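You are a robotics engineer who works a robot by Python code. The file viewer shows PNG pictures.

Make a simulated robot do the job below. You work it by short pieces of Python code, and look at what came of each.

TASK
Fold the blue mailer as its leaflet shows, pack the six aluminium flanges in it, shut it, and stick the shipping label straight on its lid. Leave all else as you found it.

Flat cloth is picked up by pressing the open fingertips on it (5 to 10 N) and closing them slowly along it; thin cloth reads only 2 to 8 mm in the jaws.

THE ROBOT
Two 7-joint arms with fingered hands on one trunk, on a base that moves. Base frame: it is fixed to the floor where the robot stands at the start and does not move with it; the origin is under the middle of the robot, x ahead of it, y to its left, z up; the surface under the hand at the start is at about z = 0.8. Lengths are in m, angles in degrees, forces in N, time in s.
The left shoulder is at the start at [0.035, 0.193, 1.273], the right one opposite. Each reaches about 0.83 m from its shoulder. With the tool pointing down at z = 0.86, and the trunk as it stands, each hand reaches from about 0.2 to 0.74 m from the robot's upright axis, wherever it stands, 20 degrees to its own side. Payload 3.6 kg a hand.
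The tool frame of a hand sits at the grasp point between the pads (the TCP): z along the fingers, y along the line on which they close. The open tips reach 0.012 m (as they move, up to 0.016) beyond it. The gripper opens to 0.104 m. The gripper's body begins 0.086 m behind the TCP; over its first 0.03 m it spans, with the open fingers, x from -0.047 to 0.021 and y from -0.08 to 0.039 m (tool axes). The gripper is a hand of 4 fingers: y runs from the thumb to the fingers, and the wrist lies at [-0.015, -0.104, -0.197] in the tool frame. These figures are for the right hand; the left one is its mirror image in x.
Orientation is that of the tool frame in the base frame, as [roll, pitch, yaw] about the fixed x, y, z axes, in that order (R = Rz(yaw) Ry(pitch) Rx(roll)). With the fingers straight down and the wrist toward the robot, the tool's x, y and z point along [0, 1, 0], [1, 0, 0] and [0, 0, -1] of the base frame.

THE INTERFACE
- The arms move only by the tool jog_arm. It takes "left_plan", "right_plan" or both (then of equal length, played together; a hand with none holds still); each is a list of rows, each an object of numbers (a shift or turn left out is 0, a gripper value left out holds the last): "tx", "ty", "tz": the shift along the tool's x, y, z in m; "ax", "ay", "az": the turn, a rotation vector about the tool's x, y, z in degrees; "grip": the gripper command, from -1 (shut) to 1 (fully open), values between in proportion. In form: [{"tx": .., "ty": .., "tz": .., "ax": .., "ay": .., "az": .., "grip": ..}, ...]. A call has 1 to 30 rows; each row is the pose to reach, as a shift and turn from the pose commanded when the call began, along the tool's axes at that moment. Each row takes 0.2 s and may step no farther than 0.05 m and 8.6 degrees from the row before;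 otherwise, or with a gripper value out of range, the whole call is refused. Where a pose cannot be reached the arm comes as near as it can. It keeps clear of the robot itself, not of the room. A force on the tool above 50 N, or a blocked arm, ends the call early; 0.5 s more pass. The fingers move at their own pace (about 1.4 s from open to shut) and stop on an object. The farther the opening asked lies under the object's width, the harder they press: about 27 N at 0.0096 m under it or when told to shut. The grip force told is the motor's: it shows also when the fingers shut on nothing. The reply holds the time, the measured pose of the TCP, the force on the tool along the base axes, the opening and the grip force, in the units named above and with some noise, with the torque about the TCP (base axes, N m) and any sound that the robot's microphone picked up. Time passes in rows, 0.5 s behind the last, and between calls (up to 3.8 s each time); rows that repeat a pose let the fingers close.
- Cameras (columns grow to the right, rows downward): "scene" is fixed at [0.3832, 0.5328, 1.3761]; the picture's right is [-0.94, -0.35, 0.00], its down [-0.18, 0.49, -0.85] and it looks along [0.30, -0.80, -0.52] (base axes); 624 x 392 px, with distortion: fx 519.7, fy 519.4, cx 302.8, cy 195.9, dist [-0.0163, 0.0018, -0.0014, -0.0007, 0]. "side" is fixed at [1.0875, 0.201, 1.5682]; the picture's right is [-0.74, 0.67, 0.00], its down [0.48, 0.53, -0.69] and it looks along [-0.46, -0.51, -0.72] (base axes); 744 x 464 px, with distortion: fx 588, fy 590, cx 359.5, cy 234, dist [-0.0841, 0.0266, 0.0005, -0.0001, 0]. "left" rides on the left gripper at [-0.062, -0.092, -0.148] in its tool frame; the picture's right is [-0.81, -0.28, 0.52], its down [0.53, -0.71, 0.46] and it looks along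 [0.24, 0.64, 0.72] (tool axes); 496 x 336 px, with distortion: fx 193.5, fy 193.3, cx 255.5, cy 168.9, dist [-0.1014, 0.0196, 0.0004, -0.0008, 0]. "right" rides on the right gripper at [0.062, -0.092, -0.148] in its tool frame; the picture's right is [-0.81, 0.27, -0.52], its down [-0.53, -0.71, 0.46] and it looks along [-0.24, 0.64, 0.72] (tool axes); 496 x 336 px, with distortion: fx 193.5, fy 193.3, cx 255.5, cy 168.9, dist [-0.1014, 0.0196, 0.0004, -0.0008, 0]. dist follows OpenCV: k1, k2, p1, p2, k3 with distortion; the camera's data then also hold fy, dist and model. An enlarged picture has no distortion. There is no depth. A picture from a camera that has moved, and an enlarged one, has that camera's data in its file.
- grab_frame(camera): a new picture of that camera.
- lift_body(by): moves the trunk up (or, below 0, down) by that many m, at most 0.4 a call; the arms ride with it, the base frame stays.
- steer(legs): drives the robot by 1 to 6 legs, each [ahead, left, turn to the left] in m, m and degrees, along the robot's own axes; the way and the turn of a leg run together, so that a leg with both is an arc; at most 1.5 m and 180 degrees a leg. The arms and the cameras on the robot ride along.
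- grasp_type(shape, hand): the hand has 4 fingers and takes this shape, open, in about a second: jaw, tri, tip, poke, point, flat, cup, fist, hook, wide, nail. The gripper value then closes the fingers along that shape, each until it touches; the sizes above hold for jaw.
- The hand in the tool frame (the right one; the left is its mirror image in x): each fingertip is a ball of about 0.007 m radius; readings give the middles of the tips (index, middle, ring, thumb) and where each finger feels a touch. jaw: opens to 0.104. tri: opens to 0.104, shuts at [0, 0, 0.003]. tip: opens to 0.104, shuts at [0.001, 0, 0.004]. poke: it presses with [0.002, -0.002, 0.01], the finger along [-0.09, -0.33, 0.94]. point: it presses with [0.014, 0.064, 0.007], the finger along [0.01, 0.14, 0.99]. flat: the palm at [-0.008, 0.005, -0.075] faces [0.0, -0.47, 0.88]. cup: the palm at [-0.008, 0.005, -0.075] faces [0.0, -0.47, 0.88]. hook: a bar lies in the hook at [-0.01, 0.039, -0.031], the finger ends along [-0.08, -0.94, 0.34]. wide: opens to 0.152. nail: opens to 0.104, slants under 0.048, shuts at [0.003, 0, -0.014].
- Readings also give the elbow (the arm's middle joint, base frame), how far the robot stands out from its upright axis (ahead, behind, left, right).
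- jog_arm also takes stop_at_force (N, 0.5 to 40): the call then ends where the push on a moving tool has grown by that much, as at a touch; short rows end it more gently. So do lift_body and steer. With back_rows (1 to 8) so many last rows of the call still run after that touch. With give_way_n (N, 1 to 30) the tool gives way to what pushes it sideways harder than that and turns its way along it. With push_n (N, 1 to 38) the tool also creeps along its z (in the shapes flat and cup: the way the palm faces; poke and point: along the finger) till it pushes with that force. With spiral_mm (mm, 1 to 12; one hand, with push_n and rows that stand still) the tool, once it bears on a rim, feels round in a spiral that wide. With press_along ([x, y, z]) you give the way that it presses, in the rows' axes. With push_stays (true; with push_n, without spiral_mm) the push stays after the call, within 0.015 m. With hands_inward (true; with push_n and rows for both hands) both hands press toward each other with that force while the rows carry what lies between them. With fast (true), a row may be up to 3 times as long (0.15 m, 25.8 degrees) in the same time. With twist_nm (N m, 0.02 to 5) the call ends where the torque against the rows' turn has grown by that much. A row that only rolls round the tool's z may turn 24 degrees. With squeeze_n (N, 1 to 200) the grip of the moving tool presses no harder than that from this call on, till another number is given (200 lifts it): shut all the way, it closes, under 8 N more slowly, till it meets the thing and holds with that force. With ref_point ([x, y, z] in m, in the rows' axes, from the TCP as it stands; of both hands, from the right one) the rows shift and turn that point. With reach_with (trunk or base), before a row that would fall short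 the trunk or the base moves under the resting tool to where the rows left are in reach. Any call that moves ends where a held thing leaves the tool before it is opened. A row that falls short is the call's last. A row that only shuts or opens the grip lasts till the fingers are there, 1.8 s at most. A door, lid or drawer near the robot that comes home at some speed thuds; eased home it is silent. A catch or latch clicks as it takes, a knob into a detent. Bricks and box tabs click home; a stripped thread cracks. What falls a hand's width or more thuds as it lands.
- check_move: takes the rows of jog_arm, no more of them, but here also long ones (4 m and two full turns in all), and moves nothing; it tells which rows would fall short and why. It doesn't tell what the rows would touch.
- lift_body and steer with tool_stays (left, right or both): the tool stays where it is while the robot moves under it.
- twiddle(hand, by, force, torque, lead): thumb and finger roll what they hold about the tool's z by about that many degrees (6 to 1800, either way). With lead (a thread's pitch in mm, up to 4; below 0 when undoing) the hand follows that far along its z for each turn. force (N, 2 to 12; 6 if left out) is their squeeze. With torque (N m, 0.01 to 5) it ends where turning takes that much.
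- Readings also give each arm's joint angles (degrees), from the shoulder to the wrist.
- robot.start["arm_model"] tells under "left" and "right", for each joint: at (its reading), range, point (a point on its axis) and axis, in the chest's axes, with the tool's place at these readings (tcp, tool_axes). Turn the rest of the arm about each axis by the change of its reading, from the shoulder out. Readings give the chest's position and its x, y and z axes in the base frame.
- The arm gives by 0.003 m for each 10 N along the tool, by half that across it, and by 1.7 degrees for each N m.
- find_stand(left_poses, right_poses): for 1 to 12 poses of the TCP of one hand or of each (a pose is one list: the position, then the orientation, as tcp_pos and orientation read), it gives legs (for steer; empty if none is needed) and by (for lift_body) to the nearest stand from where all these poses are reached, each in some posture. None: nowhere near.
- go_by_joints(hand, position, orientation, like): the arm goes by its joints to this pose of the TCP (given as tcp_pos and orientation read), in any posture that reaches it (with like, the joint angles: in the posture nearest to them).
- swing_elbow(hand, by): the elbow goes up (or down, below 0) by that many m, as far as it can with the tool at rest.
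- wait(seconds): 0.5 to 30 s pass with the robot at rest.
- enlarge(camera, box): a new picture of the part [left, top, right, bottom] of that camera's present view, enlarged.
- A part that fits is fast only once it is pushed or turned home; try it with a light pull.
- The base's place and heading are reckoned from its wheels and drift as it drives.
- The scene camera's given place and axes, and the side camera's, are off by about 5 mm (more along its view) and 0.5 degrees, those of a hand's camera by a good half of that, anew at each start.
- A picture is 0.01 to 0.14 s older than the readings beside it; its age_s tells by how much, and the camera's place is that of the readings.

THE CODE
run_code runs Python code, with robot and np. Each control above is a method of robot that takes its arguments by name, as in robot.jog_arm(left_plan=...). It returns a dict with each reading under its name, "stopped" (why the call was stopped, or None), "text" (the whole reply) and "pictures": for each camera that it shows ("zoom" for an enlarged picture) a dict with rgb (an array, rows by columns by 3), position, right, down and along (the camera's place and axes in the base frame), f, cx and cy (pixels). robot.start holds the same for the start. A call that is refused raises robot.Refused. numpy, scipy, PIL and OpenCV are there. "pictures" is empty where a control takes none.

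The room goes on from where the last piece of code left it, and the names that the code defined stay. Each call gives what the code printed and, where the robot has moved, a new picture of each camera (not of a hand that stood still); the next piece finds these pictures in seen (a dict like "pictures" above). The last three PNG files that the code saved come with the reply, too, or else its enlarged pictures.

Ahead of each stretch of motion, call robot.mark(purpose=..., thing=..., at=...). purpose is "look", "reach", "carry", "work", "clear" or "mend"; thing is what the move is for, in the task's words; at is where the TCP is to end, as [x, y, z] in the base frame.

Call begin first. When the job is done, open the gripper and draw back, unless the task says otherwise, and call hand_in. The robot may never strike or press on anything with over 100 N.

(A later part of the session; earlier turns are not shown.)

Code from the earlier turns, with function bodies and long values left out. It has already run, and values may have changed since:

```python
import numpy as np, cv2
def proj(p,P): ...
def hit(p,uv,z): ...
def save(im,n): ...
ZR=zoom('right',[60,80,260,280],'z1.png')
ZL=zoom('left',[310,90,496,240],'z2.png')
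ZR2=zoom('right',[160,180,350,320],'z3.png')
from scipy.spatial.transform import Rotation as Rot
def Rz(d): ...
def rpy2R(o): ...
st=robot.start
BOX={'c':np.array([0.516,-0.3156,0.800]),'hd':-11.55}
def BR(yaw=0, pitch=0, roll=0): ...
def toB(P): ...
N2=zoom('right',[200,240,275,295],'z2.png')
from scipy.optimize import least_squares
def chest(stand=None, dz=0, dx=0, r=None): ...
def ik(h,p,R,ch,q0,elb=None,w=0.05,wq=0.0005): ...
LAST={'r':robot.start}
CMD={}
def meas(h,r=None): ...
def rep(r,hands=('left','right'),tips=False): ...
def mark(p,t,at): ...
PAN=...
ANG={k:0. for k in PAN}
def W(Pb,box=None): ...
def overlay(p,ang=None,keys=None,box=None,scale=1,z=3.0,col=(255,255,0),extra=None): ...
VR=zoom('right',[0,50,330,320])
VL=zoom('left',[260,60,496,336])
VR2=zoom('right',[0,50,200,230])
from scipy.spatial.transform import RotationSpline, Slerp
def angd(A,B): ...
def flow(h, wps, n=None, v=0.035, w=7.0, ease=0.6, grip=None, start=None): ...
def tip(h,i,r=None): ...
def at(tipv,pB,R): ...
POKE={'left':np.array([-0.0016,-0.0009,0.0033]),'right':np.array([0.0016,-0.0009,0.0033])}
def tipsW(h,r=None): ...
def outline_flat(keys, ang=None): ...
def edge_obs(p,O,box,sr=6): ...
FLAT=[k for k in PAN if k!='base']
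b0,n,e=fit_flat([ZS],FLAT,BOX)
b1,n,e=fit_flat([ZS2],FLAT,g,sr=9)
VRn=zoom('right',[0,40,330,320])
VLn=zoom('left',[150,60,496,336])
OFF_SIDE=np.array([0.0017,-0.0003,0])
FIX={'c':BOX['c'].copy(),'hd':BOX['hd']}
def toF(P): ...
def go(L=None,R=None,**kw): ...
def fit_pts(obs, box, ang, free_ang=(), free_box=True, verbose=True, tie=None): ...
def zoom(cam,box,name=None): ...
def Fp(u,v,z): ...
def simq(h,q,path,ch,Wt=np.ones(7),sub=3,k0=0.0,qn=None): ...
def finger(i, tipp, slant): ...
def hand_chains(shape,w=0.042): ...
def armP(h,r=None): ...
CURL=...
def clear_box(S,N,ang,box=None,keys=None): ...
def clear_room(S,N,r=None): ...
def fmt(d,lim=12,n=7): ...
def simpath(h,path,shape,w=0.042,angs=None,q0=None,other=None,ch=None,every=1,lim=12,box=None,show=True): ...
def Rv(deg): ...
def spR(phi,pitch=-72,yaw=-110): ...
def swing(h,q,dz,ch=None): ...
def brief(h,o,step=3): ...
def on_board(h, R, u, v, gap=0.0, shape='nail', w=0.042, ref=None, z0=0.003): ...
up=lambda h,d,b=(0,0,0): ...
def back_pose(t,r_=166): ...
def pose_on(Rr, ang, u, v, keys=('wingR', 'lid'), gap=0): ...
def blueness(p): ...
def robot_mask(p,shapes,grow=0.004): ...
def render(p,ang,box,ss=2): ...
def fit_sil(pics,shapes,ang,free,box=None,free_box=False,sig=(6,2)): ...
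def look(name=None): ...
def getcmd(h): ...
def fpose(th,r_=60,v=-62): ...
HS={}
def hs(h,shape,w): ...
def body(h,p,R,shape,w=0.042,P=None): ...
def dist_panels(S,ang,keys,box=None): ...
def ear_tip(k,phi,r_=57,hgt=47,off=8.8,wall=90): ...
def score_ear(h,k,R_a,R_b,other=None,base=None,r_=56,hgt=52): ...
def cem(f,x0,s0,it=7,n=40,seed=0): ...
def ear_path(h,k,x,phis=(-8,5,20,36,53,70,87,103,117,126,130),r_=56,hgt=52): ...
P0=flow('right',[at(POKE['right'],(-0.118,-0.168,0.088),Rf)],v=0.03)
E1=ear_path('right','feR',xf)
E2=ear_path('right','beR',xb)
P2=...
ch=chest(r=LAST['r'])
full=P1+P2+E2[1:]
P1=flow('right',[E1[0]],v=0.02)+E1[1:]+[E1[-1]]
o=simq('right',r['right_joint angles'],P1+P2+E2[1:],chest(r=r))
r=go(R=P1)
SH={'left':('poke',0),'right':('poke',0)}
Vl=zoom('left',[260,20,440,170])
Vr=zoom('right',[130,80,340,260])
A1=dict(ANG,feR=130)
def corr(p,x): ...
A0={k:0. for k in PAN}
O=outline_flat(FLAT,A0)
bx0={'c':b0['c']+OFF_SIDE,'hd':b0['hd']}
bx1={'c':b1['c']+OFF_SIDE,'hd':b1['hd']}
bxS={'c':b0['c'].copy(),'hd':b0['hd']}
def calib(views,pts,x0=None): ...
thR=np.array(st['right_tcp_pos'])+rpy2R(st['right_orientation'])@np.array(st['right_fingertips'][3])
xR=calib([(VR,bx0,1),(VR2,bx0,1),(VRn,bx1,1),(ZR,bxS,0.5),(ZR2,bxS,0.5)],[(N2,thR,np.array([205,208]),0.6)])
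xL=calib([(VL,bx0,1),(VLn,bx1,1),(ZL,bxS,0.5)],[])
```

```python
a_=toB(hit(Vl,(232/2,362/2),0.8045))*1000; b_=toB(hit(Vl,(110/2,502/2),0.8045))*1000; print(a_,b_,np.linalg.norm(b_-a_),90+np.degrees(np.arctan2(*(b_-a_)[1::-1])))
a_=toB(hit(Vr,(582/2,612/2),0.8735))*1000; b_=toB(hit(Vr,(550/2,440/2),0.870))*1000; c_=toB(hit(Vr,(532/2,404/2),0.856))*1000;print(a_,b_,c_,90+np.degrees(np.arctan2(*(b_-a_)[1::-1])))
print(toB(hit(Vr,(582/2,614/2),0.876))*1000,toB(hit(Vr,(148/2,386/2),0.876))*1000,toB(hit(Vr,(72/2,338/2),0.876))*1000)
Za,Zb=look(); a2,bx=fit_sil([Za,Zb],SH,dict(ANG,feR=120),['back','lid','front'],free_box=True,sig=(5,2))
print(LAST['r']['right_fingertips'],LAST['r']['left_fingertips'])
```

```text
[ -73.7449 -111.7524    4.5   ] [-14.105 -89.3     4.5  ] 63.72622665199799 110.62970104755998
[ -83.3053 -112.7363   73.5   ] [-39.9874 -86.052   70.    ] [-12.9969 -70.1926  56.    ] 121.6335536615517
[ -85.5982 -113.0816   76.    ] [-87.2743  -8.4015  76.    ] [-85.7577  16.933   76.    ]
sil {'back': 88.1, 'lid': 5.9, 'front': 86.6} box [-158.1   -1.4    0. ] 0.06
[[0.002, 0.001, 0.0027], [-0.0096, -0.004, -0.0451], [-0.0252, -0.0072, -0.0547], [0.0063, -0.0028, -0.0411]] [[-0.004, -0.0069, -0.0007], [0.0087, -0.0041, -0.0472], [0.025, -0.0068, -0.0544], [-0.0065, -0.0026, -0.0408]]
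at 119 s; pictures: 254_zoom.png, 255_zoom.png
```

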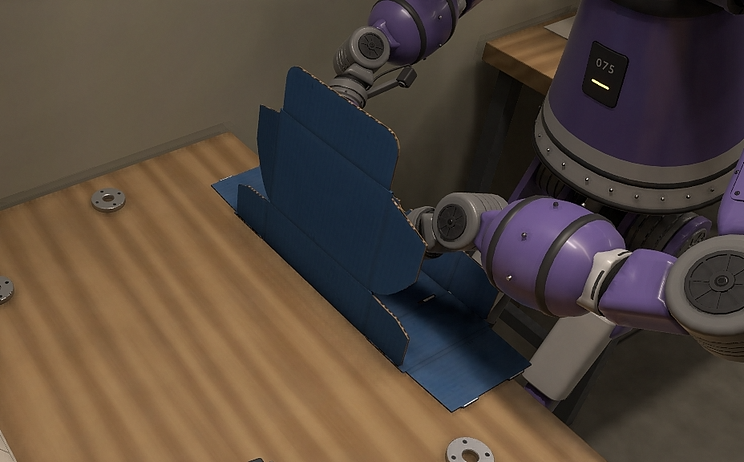

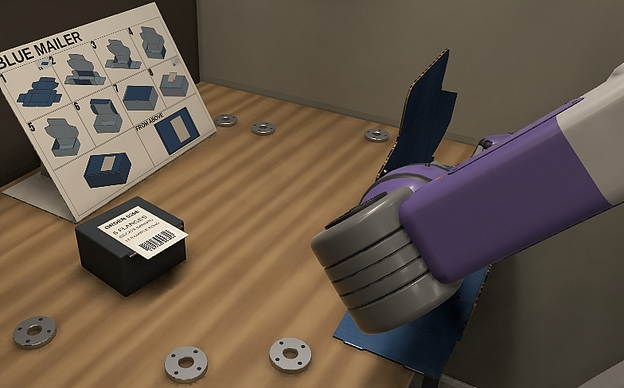

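```python
_hc=hand_chains
def hand_chains(shape,w=0.042):
    if shape=='poke': return [finger(0,(2,0.5,3.0),19)]+CURL+[[(np.array([0,-42,-88.]),13),(np.array([1,-42,-72.]),15),(np.array([3,-41,-55.]),10.5),(np.array([7,-23,-32.]),9),(np.array([6,-3,-41.]),7.3)]]
    return _hc(shape,w)
HS.clear()
mark('work','blue mailer (front right ear)',E1[-1][0])
pe=at(POKE['right'],ear_tip('feR',139,57,52),BR(24,19,20))
r=go(R=flow('right',[pe],n=3)+[pe])
Vr=zoom('right',[130,80,340,260],'o1.png')
P=flow('right',[at(POKE['right'],ear_tip('feR',110,57,52),BR(18,19,22)),at(POKE['right'],ear_tip('feR',74,57,56),BR(10,17,24))],v=0.022)
mark('clear','blue mailer (front right ear)',P[-1][0])
r=go(R=P)
Vr2=zoom('right',[130,80,340,260]); Vl=zoom('left',[230,20,410,170])
A1=dict(ANG,feR=88)
save(overlay(Vl,A1,keys=['front','feR','beR','base'],scale=2),'o2.png'); save(overlay(Vr2,A1,keys=['front','feR','beR','base'],scale=2),'o3.png')
```

```text
t 120.0 stopped: None
  right tcpB [-32.3 -79.3  58. ] F [ 0.1 -1.6  1.1] w 0.0001 ff 0.1 elbowB [-0.419 -0.248  0.272] q [-28  36  11 123  88 -37 -44]
    tipsB [[-32.8, -76.1, 56.1], [-37.3, -108.7, 93.4], [-33.8, -126.9, 95.6], [-43.4, -93.6, 95.5]]
   | left_touch: [[-0.0059, -0.0045, 0.0074], -, -, -]
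   | right_touch: [[0.008, -0.0025, 0.0052], -, -, -]
   | right joints allow a turn about the tool's z of: [60.0, -200.0]
t 121.4 stopped: None
  right tcpB [ -23.7 -141.9   61.1] F [-0.7 -0.8  1. ] w 0.0001 ff 0.1 elbowB [-0.434 -0.243  0.284] q [-32  35  20 119  92 -35 -38]
    tipsB [[-23.5, -138.1, 59.4], [-33.2, -171.3, 95.5], [-33.6, -189.8, 96.8], [-35.8, -155.4, 98.6]]
   | left_touch: [[-0.0064, -0.0047, 0.0073], -, -, -]
   | right joints allow a turn about the tool's z of: [80.0, -190.0]
at 121 s; pictures: scene, right, side, o1.png, o2.png, o3.png
```

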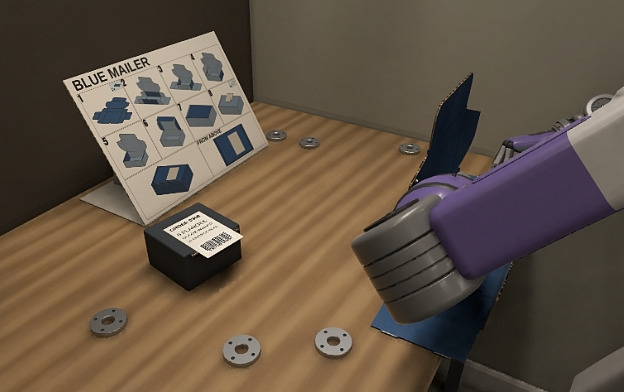

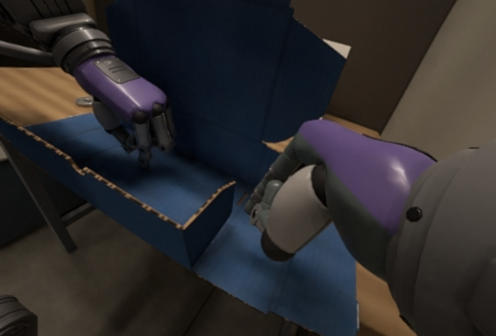

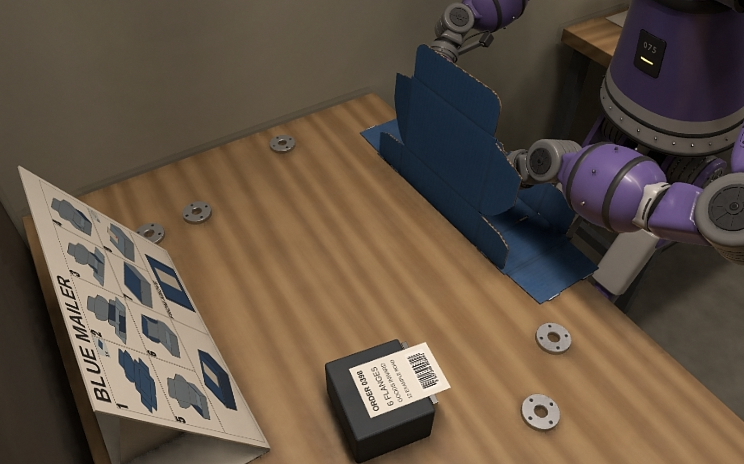

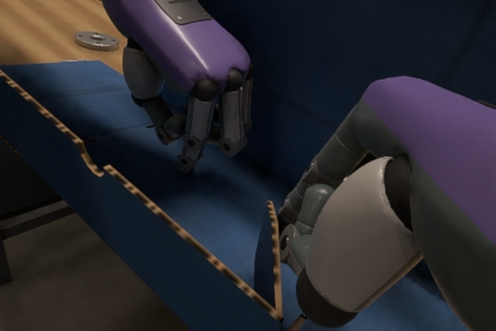

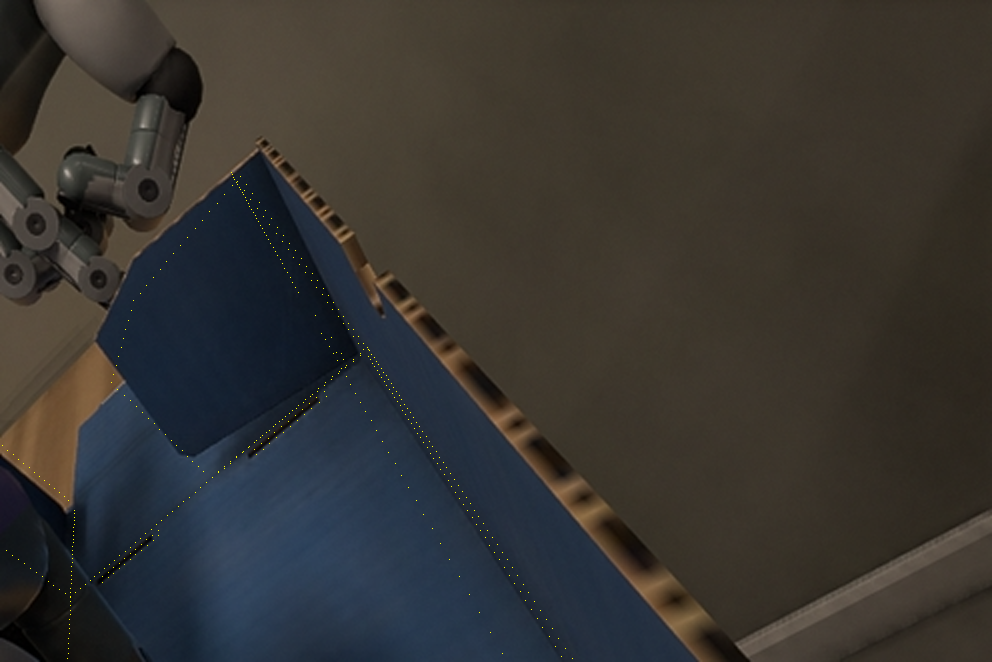

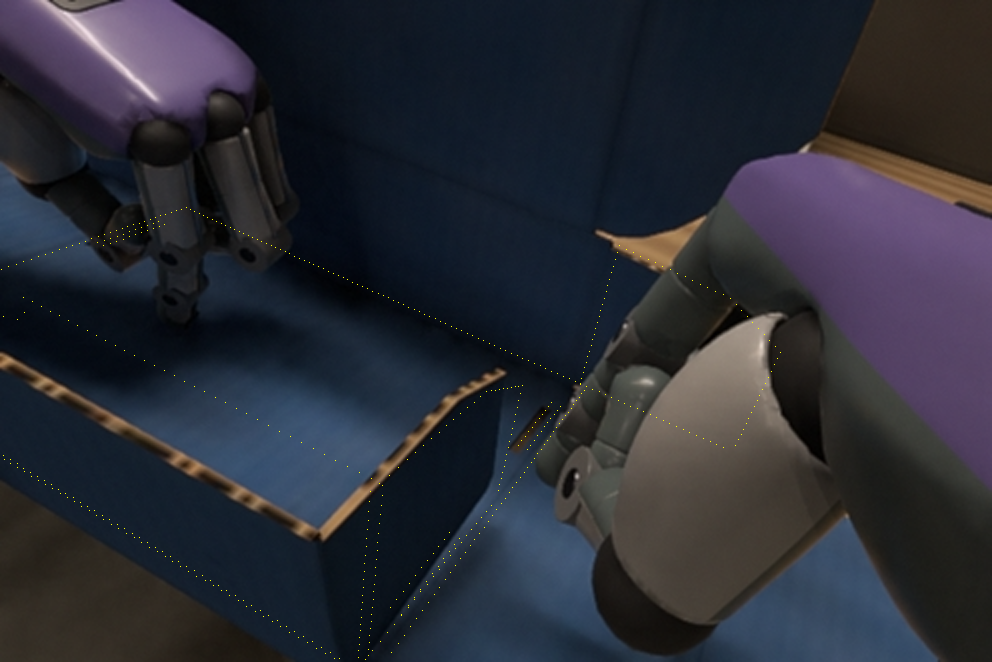

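```python
XR=np.array([-0.5,-3,0,0.15,-0.1,0.1]); h_=0.5
Vr2c=corr(Vr2,XR)
obs=[(Vl,'front',(-151.5,-116,1.5),(260*h_,143*h_)),(Vl,'feR',(-80,-184,3),(194*h_,457*h_)),(Vl,'feR',(-132,-188,3),(97*h_,340*h_)),(Vl,'feR',(-146,-163,3),(133*h_,260*h_)),(Vl,'base',(-76,-114,3),(356*h_,354*h_)),
 (Vl,'base',(-25,-112,3),(249*h_,454*h_)),(Vl,'base',(-57,-112,3),(319*h_,398*h_)),(Vl,'base',(25,-112,3),(153*h_,538*h_)),
 (Vr2c,'front',(-151.5,-116,1.5),(317*h_,536*h_)),(Vr2c,'feR',(-146,-163,1.5),(448*h_,402*h_)),(Vr2c,'feR',(-132,-188,1.5),(503*h_,372*h_)),(Vr2c,'base',(25,-112,3),(514*h_,450*h_)),(Vr2c,'base',(57,-112,3),(548*h_,408*h_))]
for sub in (obs,obs[:8],obs[8:]): bx,a=fit_pts(sub,BOX,dict(ANG,feR=88),['front','feR'])
Za,Zb=look(); a2,bx=fit_sil([Za,Zb],SH,dict(ANG,feR=88),['back','lid','front'],free_box=True,sig=(5,2))
save(overlay(Za,a2,box=bx,scale=1.5),'o1.png'); zoom('right',[0,60,260,336],'o2.png');
```

```text
box in FIX [-155.7    0.8    0. ] hd 0.68 {'front': np.float64(79.3), 'feR': np.float64(90.3)} res [2.6 0.8 2.1 2.7 3.9 2.3 1.5 1.3 2.7 2.4 0.4 1.6 1.7]
box in FIX [-159.3   -3.     0. ] hd 2.93 {'front': np.float64(80.2), 'feR': np.float64(88.7)} res [0.3 0.9 1.4 1.3 0.9 0.6 1.3 0.4]
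box in FIX [-155.2    2.1    0. ] hd -0.3 {'front': np.float64(79.6), 'feR': np.float64(89.0)} res [0.5 1.1 1.4 0.2 0.7]
sil {'back': 88.2, 'lid': 5.7, 'front': 87.2} box [-158.1   -1.5    0. ] 0.12
at 121 s; pictures: o1.png, o2.png
```

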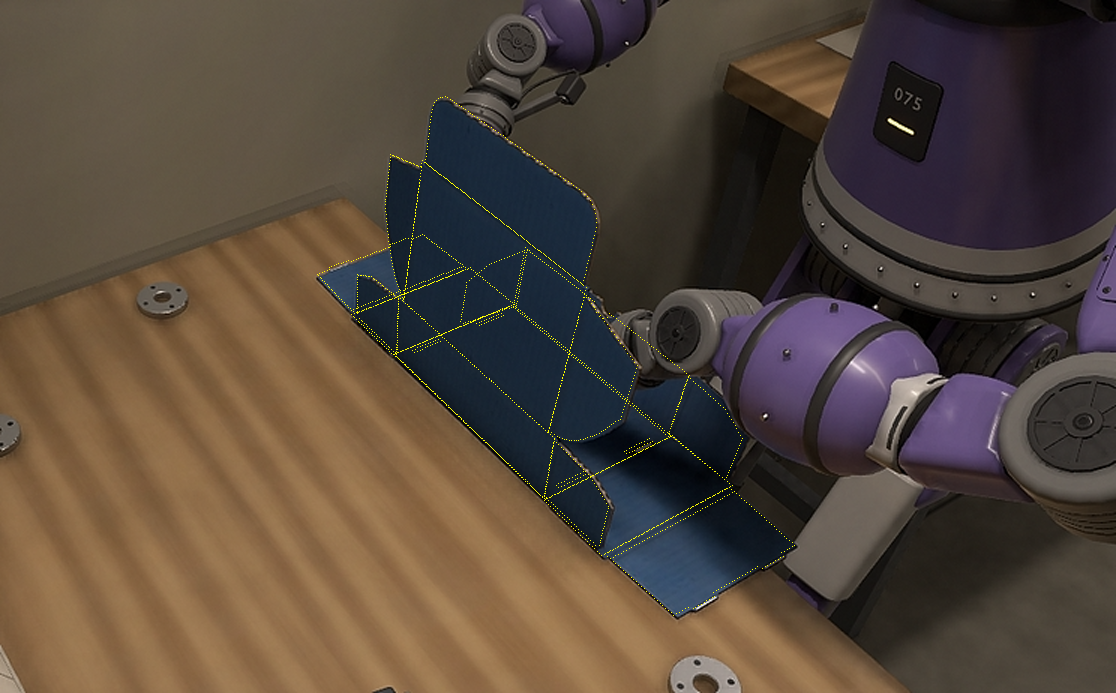

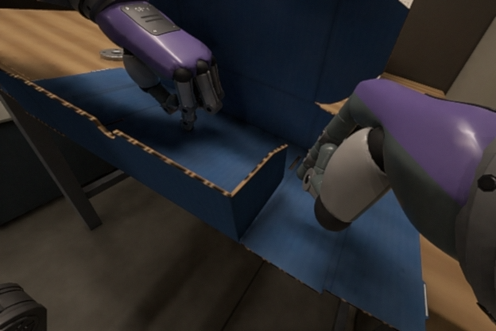

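```python
BOX.update({'c':Fp(-0.157,-0.0005,0),'hd':FIX['hd']+0.2}); ANG.update(front=80,feR=89,back=89.5,lid=4)
other=body('left',*meas('left'),'poke',0,P=armP('left'))
def score_ear(h,k,R_a,R_b,other=None,base=None,r_=56,hgt=52,end=137):
    worst=99; info=None; sl=Slerp([0,1],Rot.from_matrix([R_a,R_b])); wl='front' if k[0]=='f' else 'back'
    for phi in (-10,0,25,50,80,110,end):
        R=sl(max(phi,0)/end).as_matrix(); p,_=at(POKE[h],ear_tip(k,phi,r_,hgt),R)
        S,N=body(h,p,R,'poke',0); a=dict(base or ANG); a[k]=max(phi,0); a[wl]=90+(2 if 0<=phi<60 else 0); sd_=k[2]
        keys=[k,'front','back','lid','wing'+sd_,'side'+sd_,'in'+sd_,'base',('f' if k[0]=='b' else 'b')+k[1:]]
        D=dist_panels(S,a,keys); D[0,N=='index2']+=np.where(np.linalg.norm(S[N=='index2',:3]-(p+R@POKE[h]),axis=1)<0.012,50,10); D[0,N=='index1']+=(8 if phi<120 else 5)
        if phi>100: D[-1]+=12   # the other ear may be brushed aside
        dw=((toF(S[:,:3])[:,1]+0.375-S[:,3])*1000).min()
        m=min(D.min(),dw)
        if other is not None: m=min(m,((np.linalg.norm(S[::3,None,:3]-other[0][None,::3,:3],axis=2)-S[::3,None,3]-other[0][None,::3,3]).min())*1000-10)
        if m<worst: worst=m; j=np.unravel_index(D.argmin(),D.shape); info=(phi,keys[j[0]],str(N[j[1]]),round(dw))
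    return worst,info
def opt_ear(h,k,x0,other,base,cap=11):
    def f(x):
        Ra,Rb=BR(*x[:3]),BR(*x[3:]); sc_,info=score_ear(h,k,Ra,Rb,other,base=base); return min(sc_,cap)-0.04*angd(Ra,Rb)-0.02*angd(Ra,BR(*x0[:3])),(round(sc_,1),info)
    b=cem(f,x0,[12,10,10,12,10,10]); print(k,b[1].round(0),b[2]); return b[1]
xb=opt_ear('right','beR',[-3,9,36,-10,20,28],other,ANG)
def ear_path(h,k,x,phis=(-9,5,20,36,53,70,87,103,117,129,137),r_=56,hgt=52,end=137):
    sl=Slerp([0,1],Rot.from_matrix([BR(*x[:3]),BR(*x[3:])]))
    return [at(POKE[h],ear_tip(k,ph,r_,hgt),sl(np.clip(ph/end,0,1)).as_matrix()) for ph in phis]
E2=ear_path('right','beR',xb); Rb_=BR(*xb[:3])
P2=flow('right',[at(POKE['right'],(0.03,-0.185,0.060),BR(3,12,28)),at(POKE['right'],(0.066,-0.208,0.058),Rb_),at(POKE['right'],(0.098,-0.202,0.056),Rb_),E2[0]],v=0.026)
o2=simpath('right',P2,'poke',0,other=other,lim=25)
o3=simpath('right',E2[1:],'poke',0,angs=[dict(ANG,beR=p) for p in (5,20,36,53,70,87,103,117,129,137)],q0=o2[-1][0],other=other,lim=15)
```

```text
beR [ -5.   6.  32. -21.  16.  33.] (np.float64(11.1), (-10, 'beR', 'thumb2', 51))
0 [-30  36  20 118  91 -35 -35] e0 elb [-578 -256  282] 
1 [-27  39  19 116  90 -35 -30] e0 elb [-563 -266  279] 
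2 [-23  41  18 112  89 -36 -24] e0 elb [-543 -278  277] 
3 [-18  44  17 108  87 -37 -15] e0 elb [-520 -289  276] beR/index2:23
4 [-12  46  13 104  83 -38  -5] e0 elb [-496 -297  273] beR/index2:12 wall/forearm:20
5 [ -5  47   8 101  81 -38  -3] e0 elb [-471 -297  265] beR/index2:17 wall/forearm:23
6 [ -5  46   7 103  77 -38   1] e0 elb [-472 -293  261] beR/index2:12 beR/thumb3:20 beR/thumb2:20 beR/index1:23
7 [ -6  45   6 106  72 -37   5] e0 elb [-476 -288  257] beR/index2:10 beR/thumb3:12 beR/thumb2:12 beR/index1:15 beR/middle2:23 beR/middle1:23 beR/ring1:25
0 [-10  44   8 108  73 -36   4] e0 elb [-490 -288  261] beR/index2:1 beR/index1:9
1 [-14  43  10 111  71 -33   5] e0 elb [-511 -281  263] beR/index2:1 beR/index1:10
2 [-19  40  12 114  67 -31   6] e0 elb [-531 -270  262] beR/index2:1 beR/index1:11
3 [-22  36  14 118  62 -30   8] e0 elb [-552 -253  259] beR/index2:1 beR/index1:12
4 [-24  31  14 121  57 -29   9] e0 elb [-569 -230  252] beR/index2:0 beR/index1:12
5 [-25  25  14 123  51 -29  10] e0 elb [-582 -203  244] beR/index2:0 feR/thumb3:11 feR/thumb2:11 beR/index1:12
6 [-25  20  13 125  46 -29  11] e0 elb [-590 -175  235] beR/index2:0 feR/thumb3:3 feR/thumb2:3 feR/thumb1:7 beR/index1:11
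7 [-25  15  11 126  41 -29  11] e0 elb [-592 -150  227] beR/index2:-0 feR/thumb2:6 feR/thumb1:6 feR/thumb3:9 beR/index1:10 feR/thumb0:11
8 [-24  11  10 126  37 -29  10] e0 elb [-591 -129  220] beR/index2:-0 beR/index1:9 feR/thumb1:12 feR/thumb0:12 feR/thumb2:13 wingR/middle0:15 wingR/middle1:15
9 [-23   9  10 126  35 -29  10] e0 elb [-589 -116  216] beR/index2:-0 beR/index1:9 wingR/middle0:13 wingR/middle1:13 beR/middle0:14 beR/middle1:14 beR/index0:14
at 121 s; pictures: none, as the robot has not moved
```

```python
mark('reach','blue mailer (back right ear)',E2[0][0])
r=go(R=P2,quiet=True)
mark('work','blue mailer (back right ear)',E2[-1][0])
r=go(R=E2[1:]+[E2[-1]]); rep(r,['left'],True)
Vr=zoom('right',[130,80,340,260],'o1.png')
P=flow('right',ear_path('right','beR',xb,(112,72),hgt=54),v=0.022)
mark('clear','blue mailer (back right ear)',P[-1][0])
r=go(R=P)
Vr2=corr(zoom('right',[100,80,340,290]),XR); Vl=zoom('left',[190,30,400,200])
A1=dict(ANG,beR=88)
save(overlay(Vl,A1,keys=['front','feR','beR','base'],scale=2),'o2.png'); save(overlay(Vr2,A1,keys=['front','feR','beR','base','back'],scale=2),'o3.png')
Za,Zb=look(); a2,bx=fit_sil([Za,Zb],SH,A1,['back','lid'],free_box=True,sig=(8,4,2))
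```

```text
t 126.8 stopped: None
  right tcpB [ 32.  -88.   56.1] F [  3.8 -12.2  -1.6] w 0.0001 ff 0.1 elbowB [-0.433 -0.131  0.222] q [-24  12   9 125  35 -26  14]
    tipsB [[30.6, -84.1, 55.2], [7.7, -114.2, 88.0], [-1.8, -130.5, 85.4], [13.0, -99.6, 91.2]]
   | left_touch: [[-0.0039, 0.0109, 0.0119], -, -, -]
   | right_touch: [[0.0045, -0.0064, 0.0021], -, -, -]
   | right joints allow a turn about the tool's z of: [10.0, -280.0]
t 126.8 stopped: None
  left tcpB [ 8.8 32.7 14.2] F [-2.   7.4 25. ] w 0.0 ff 0.0 elbowB [-0.03   0.445  0.284] q [  66   30 -102  109   24  -30   17]
    tipsB [[9.7, 25.0, 9.8], [10.2, 45.3, 60.7], [25.0, 50.9, 69.3], [-3.8, 41.2, 52.7]]
   | left_touch: [[-0.0039, 0.0109, 0.0119], -, -, -]
   | right_touch: [[0.0045, -0.0064, 0.0021], -, -, -]
   | right joints allow a turn about the tool's z of: [10.0, -280.0]
t 128.8 stopped: None
  right tcpB [  25.  -144.6   57.1] F [-0.1  0.6 -0.2] w 0.0001 ff 0.0 elbowB [-0.412 -0.243  0.26 ] q [-25  34  12 121  54 -26  14]
    tipsB [[25.8, -142.0, 55.8], [7.8, -173.8, 91.0], [0.3, -191.1, 89.2], [11.3, -158.6, 93.8]]
   | left_touch: [[-0.0041, 0.0084, 0.0117], -, -, -]
   | right joints allow a turn about the tool's z of: [60.0, -10.0]
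sil {'back': 79.0, 'lid': 17.6} box [-178.3   44.6    0. ] -10.49
at 129 s; pictures: scene, right, side, o1.png, o2.png, o3.png
```

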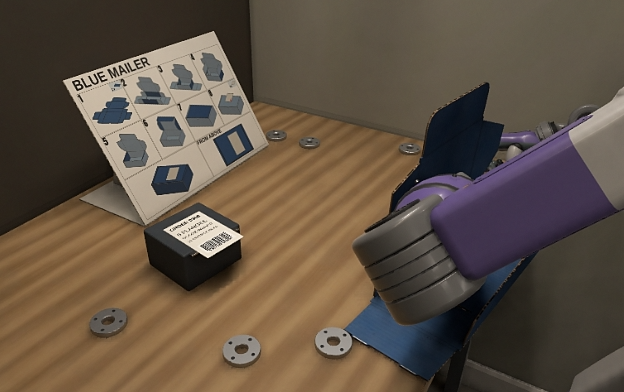

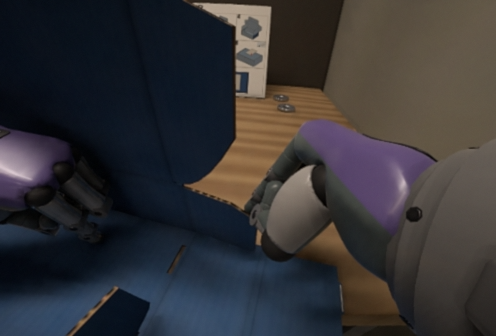

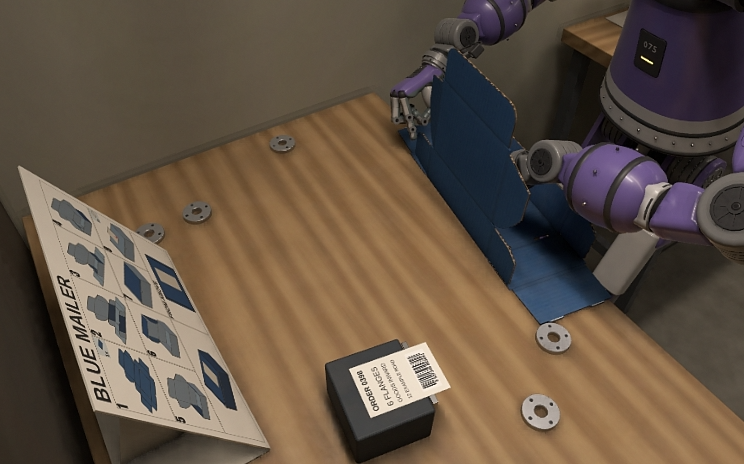

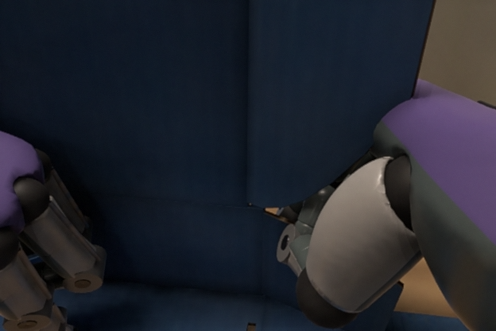

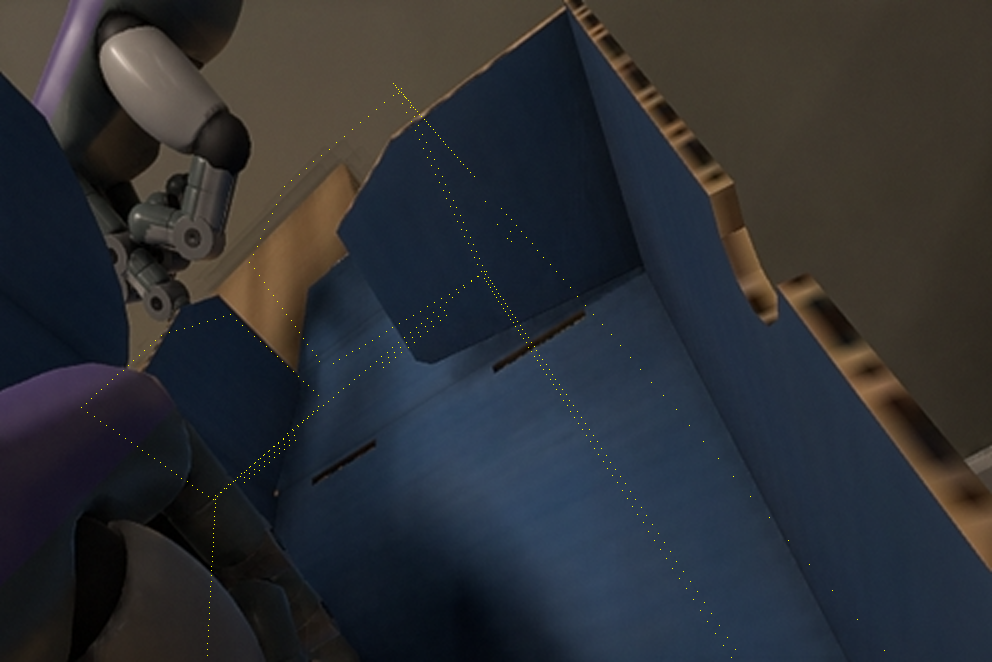

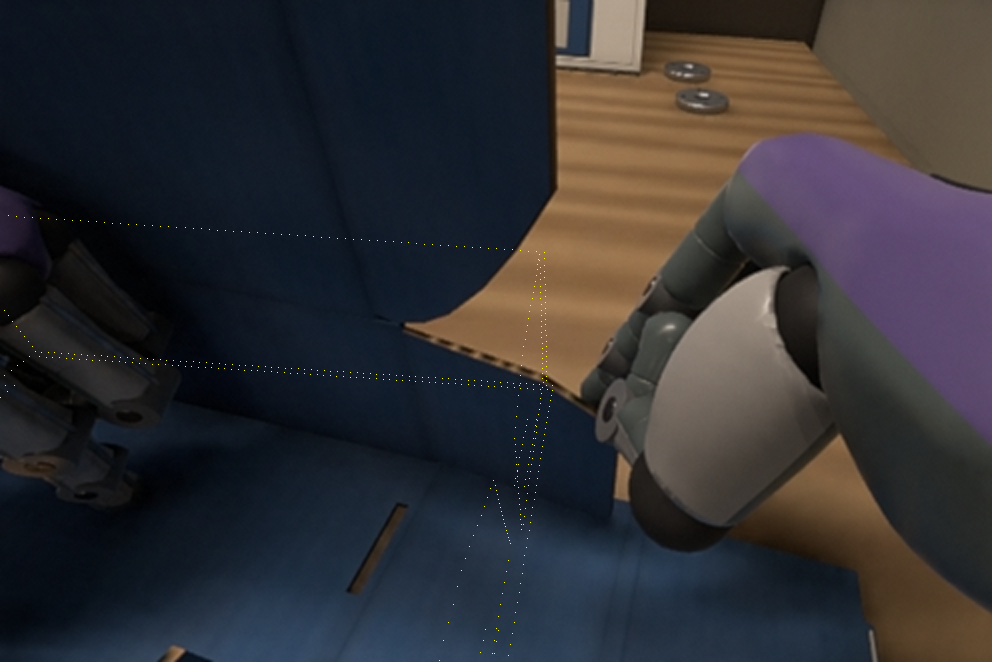

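```python
g={'c':Fp(-0.178,0.045,0),'hd':FIX['hd']-10.5}
Za=zoom('side',[340,20,660,360]); Zb=zoom('scene',[300,60,600,392])
a2,bx=fit_sil([Za,Zb],SH,dict(ANG,back=88,lid=5,beR=5),['back','lid'],box=g,free_box=True,sig=(8,4,2))
save(overlay(Za,a2,box=bx,scale=1.5),'o1.png')
Vr3=corr(zoom('right',[30,0,400,336]),XR); save(overlay(Vr3,a2,box=bx,scale=2.2),'o2.png')
Zc=zoom('side',[500,280,620,370]); save(overlay(Zc,a2,box=bx),'o3.png')
```

```text
sil {'back': 79.8, 'lid': 16.6} box [-178.1   44.7    0. ] -10.62
at 129 s; pictures: o1.png, o2.png, o3.png
```

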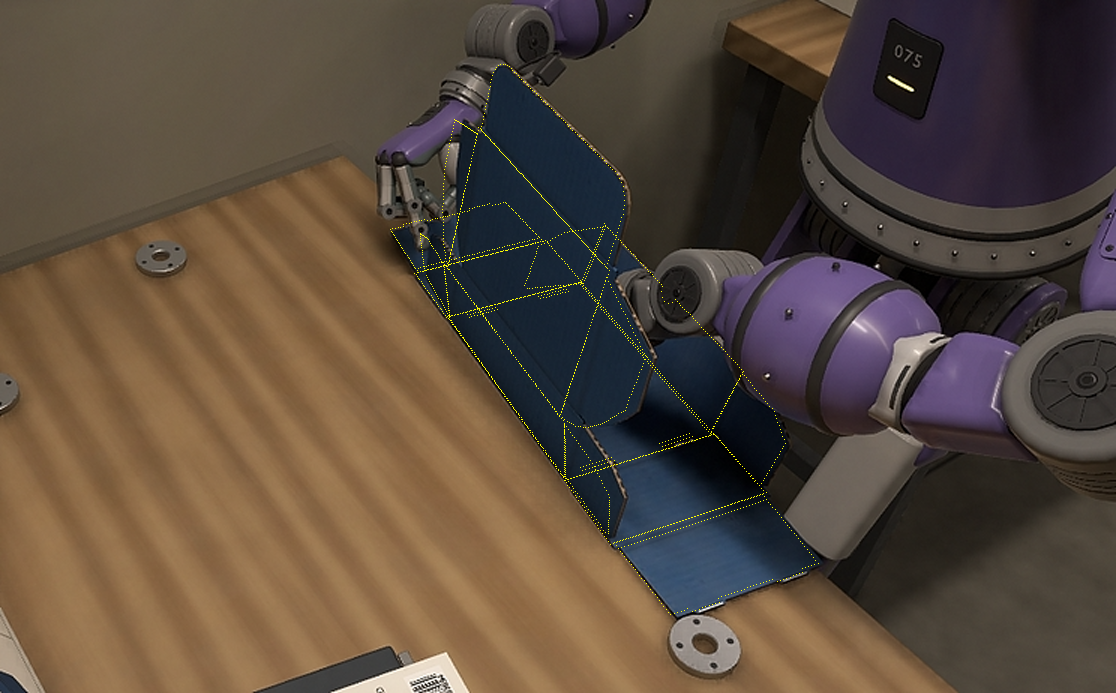

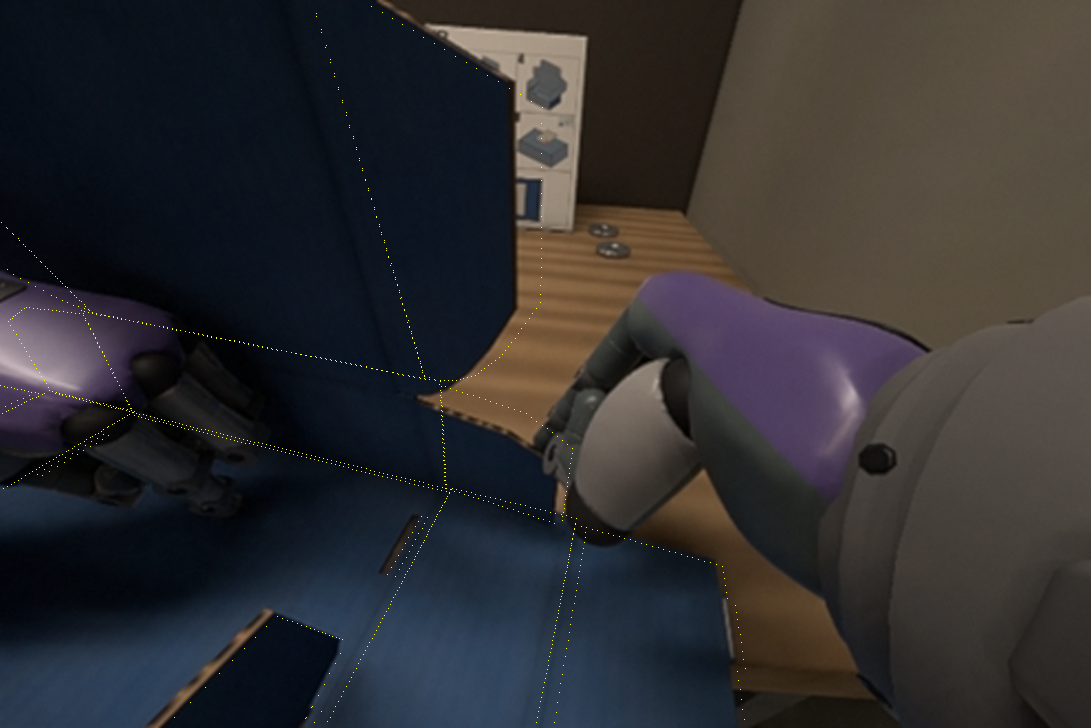

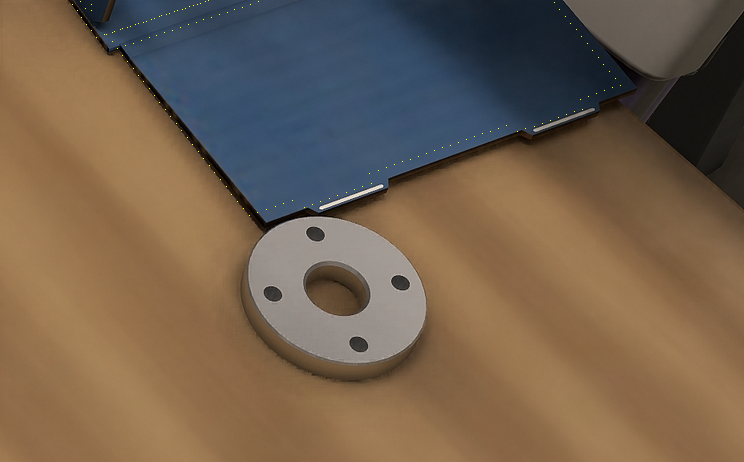

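```python
s=1/1.5; t=1/2.2
obs=[(Za,'beL',(134,188,1.5),(626*s,498*s)),(Za,'beL',(151,115.5,1.5),(583*s,421*s)),(Za,'inL',(71,274.5,3),(674*s,617*s)),(Za,'inL',(-71,274.5,3),(821*s,565*s)),(Za,'inR',(71,-274.5,3),(391*s,231*s)),(Za,'wingL',(273,174,1.5),(655*s,356*s)),(Za,'wingL',(220,174,1.5),(642*s,408*s)),
(Vr3,'wingR',(273,-174,1.5),(516*t,82*t)),(Vr3,'wingR',(220,-174,1.5),(518*t,308*t)),(Vr3,'back',(153,-108,3),(417*t,398*t)),(Vr3,'beR',(84,-188,3),(555*t,512*t)),(Vr3,'inR',(71,-274.5,3),(718*t,566*t)),(Vr3,'base',(57,-112,3),(416*t,517*t)),(Vr3,'base',(25,-112,3),(384*t,573*t)),(Vr3,'feR',(-132,-188,1.5),(340*t,640*t)),(Vr3,'feR',(-146,-163,1.5),(269*t,611*t))]
bx,a=fit_pts(obs,bx,dict(ANG,back=94),['back','lid','wingR','beR','front','feR'])
BOX.update(bx); ANG.update(a)
print('right tip',(toB(tipsW('right')[0])*1000).round(1),'left tip',(toB(tipsW('left')[0])*1000).round(1),toF(tipsW('left')[0]))
print(fmt(clear_box(*body('left',*meas('left'),'poke',0,P=armP('left')),ANG),25)); print(fmt(clear_box(*body('right',*meas('right'),'poke',0,P=armP('right')),ANG),25))
save(overlay(Za,scale=1.5),'o1.png'); save(overlay(Vr3,scale=2.2),'o2.png'); zoom('right',[170,160,300,280],'o3.png');
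```

```text
box in FIX [-179.    48.4    0. ] hd -10.51 {'back': np.float64(91.0), 'lid': np.float64(1.2), 'wingR': np.float64(14.8), 'beR': np.float64(-0.5), 'front': np.float64(96.7), 'feR': np.float64(81.4)} res [ 2.3  1.1  0.6  0.8  0.9  1.1  2.2  1.   0.2  7.2  1.2  1.4  0.3  1.1 11.8 11.6]
right tip [  82.3 -178.8   55.8] left tip [ 33.6 -16.3   8.9] [-0.149   0.0262  0.0089]
base/index2:-1 back/ring1:5 back/ring0:5 lid/palm:7 lid/ring0:8 back/ring2:13 lid/ring1:16
beR/index2:-2 beR/index1:9 beR/middle2:20 beR/middle1:20 beR/thumb3:23 beR/thumb2:23
at 129 s; pictures: o1.png, o2.png, o3.png
```

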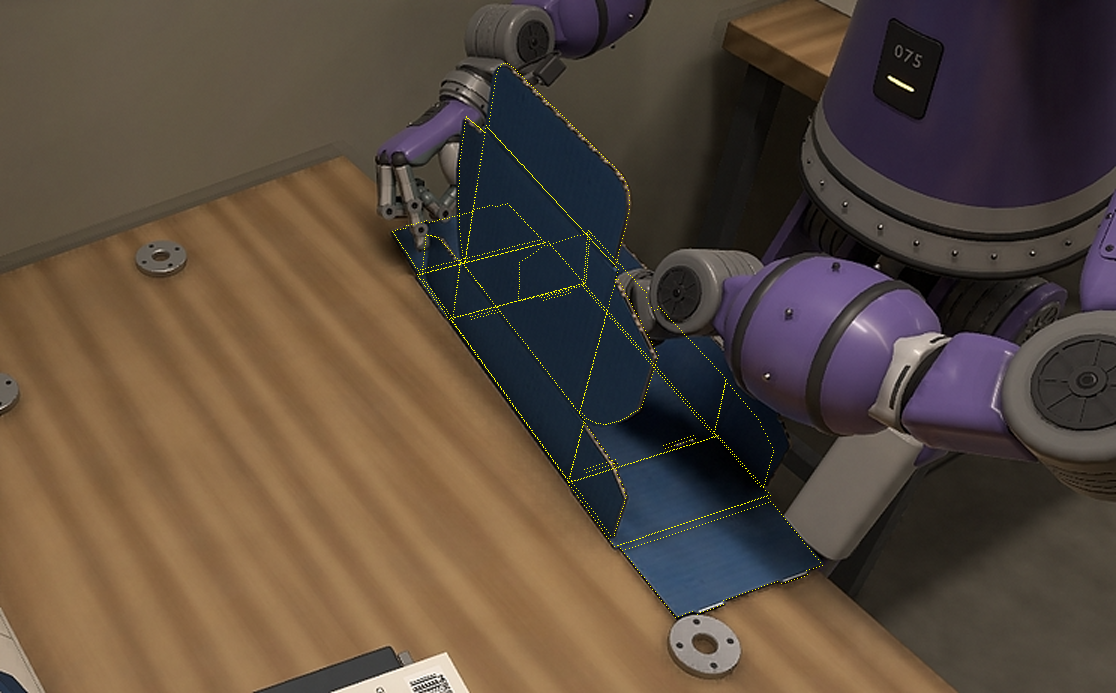

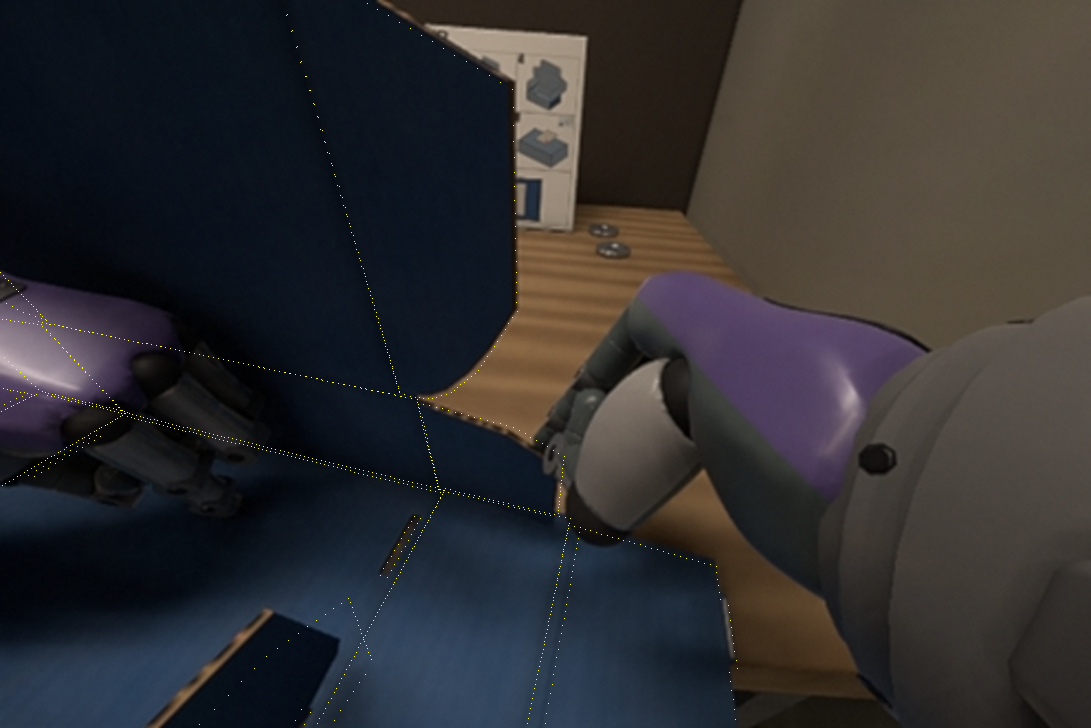

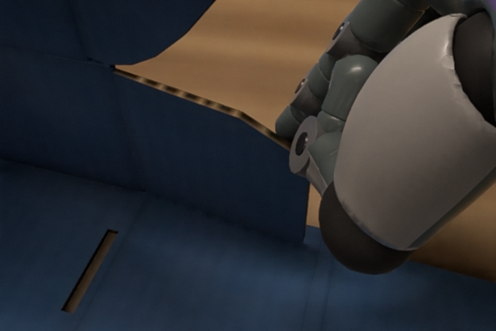

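```python
ANG.update(front=80,feR=89,beR=0)
def ear_path(h,k,x,phis=(-9,5,20,36,53,70,87,103,117,129,137),r_=56,hgt=52,end=137,wall=90):
    sl=Slerp([0,1],Rot.from_matrix([BR(*x[:3]),BR(*x[3:])]))
    return [at(POKE[h],ear_tip(k,ph,r_,hgt,wall=wall),sl(np.clip(ph/end,0,1)).as_matrix()) for ph in phis]
xb=np.array([-3,6,32,-17,16,33.])
E2=ear_path('right','beR',xb,hgt=49,r_=58,wall=83,phis=(-6,5,20,36,53,70,87,103,117,127,133),end=133)
print(getcmd('right'),getcmd('left'))
Pa=flow('right',[(CMD['right'][0]+Rz(BOX['hd'])@np.array([0.012,-0.002,0]),CMD['right'][1]),E2[0]],v=0.012)
oa=simpath('right',Pa,'poke',0,angs=dict(ANG,back=88),lim=15)
pl,Rl=CMD['left']; tl=pl+Rl@tip('left',0); Rl2=Rv(-12)@Rl; Lr=[(tl-Rv(-12*s)@Rl@tip('left',0),Rv(-12*s)@Rl) for s in (0.25,0.55,0.85,1,1)]
oth=body('left',Lr[-1][0]+(meas('left')[0]-pl),Lr[-1][1],'poke',0); print([ (b,fmt(clear_box(*oth,dict(ANG,back=b),keys=['back','lid','wingL','beL']),9,3)) for b in (86,83,80)])
simpath('right',E2[1:],'poke',0,angs=[dict(ANG,back=83,beR=p) for p in (5,20,36,53,70,87,103,117,127,133)],q0=oa[-1][0],other=oth,lim=15,every=2)
```

```text
[1.2238 0.9203 0.9592] [  0.9131   4.3853 -12.3858]
0 [-24  34  12 120  54 -27  15] e0 elb [-562 -245  260] beR/index2:4 beR/index1:14
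1 [-21  34  12 120  53 -30  17] e0 elb [-553 -245  253] beR/index2:10
2 [-19  34  11 119  51 -35  19] e0 elb [-544 -243  247] beR/thumb3:8 beR/thumb2:8 beR/index2:12
[(86, 'lid/palm:-3 back/ring1:-0 back/ring0:-0'), (83, 'lid/palm:2 back/ring1:2 back/ring0:2'), (80, 'back/ring1:5 back/ring0:5 lid/palm:6')]
0 [-22  33  12 121  51 -34  19] e0 elb [-556 -240  251] beR/index2:1 beR/index1:7
2 [-29  26  14 126  46 -30  19] e0 elb [-594 -208  256] beR/index2:1 beR/index1:10 beR/thumb3:14 beR/thumb2:14
4 [-33  16  12 131  37 -28  18] e0 elb [-624 -155  255] beR/index2:0 beR/index1:11
6 [-33   5   8 132  29 -26  15] e0 elb [-633  -96  249] beR/index2:-0 feR/thumb3:9 feR/thumb2:9 beR/index1:11 feR/thumb1:13
8 [-32  -2   5 132  23 -24  13] e0 elb [-627  -55  243] beR/index2:-1 beR/index1:10 feR/thumb1:13 feR/thumb2:13 feR/thumb0:15
9 [-31  -4   4 131  22 -24  13] e0 elb [-625  -46  241] beR/index2:-1 beR/index1:10
at 129 s; pictures: scene, side
```

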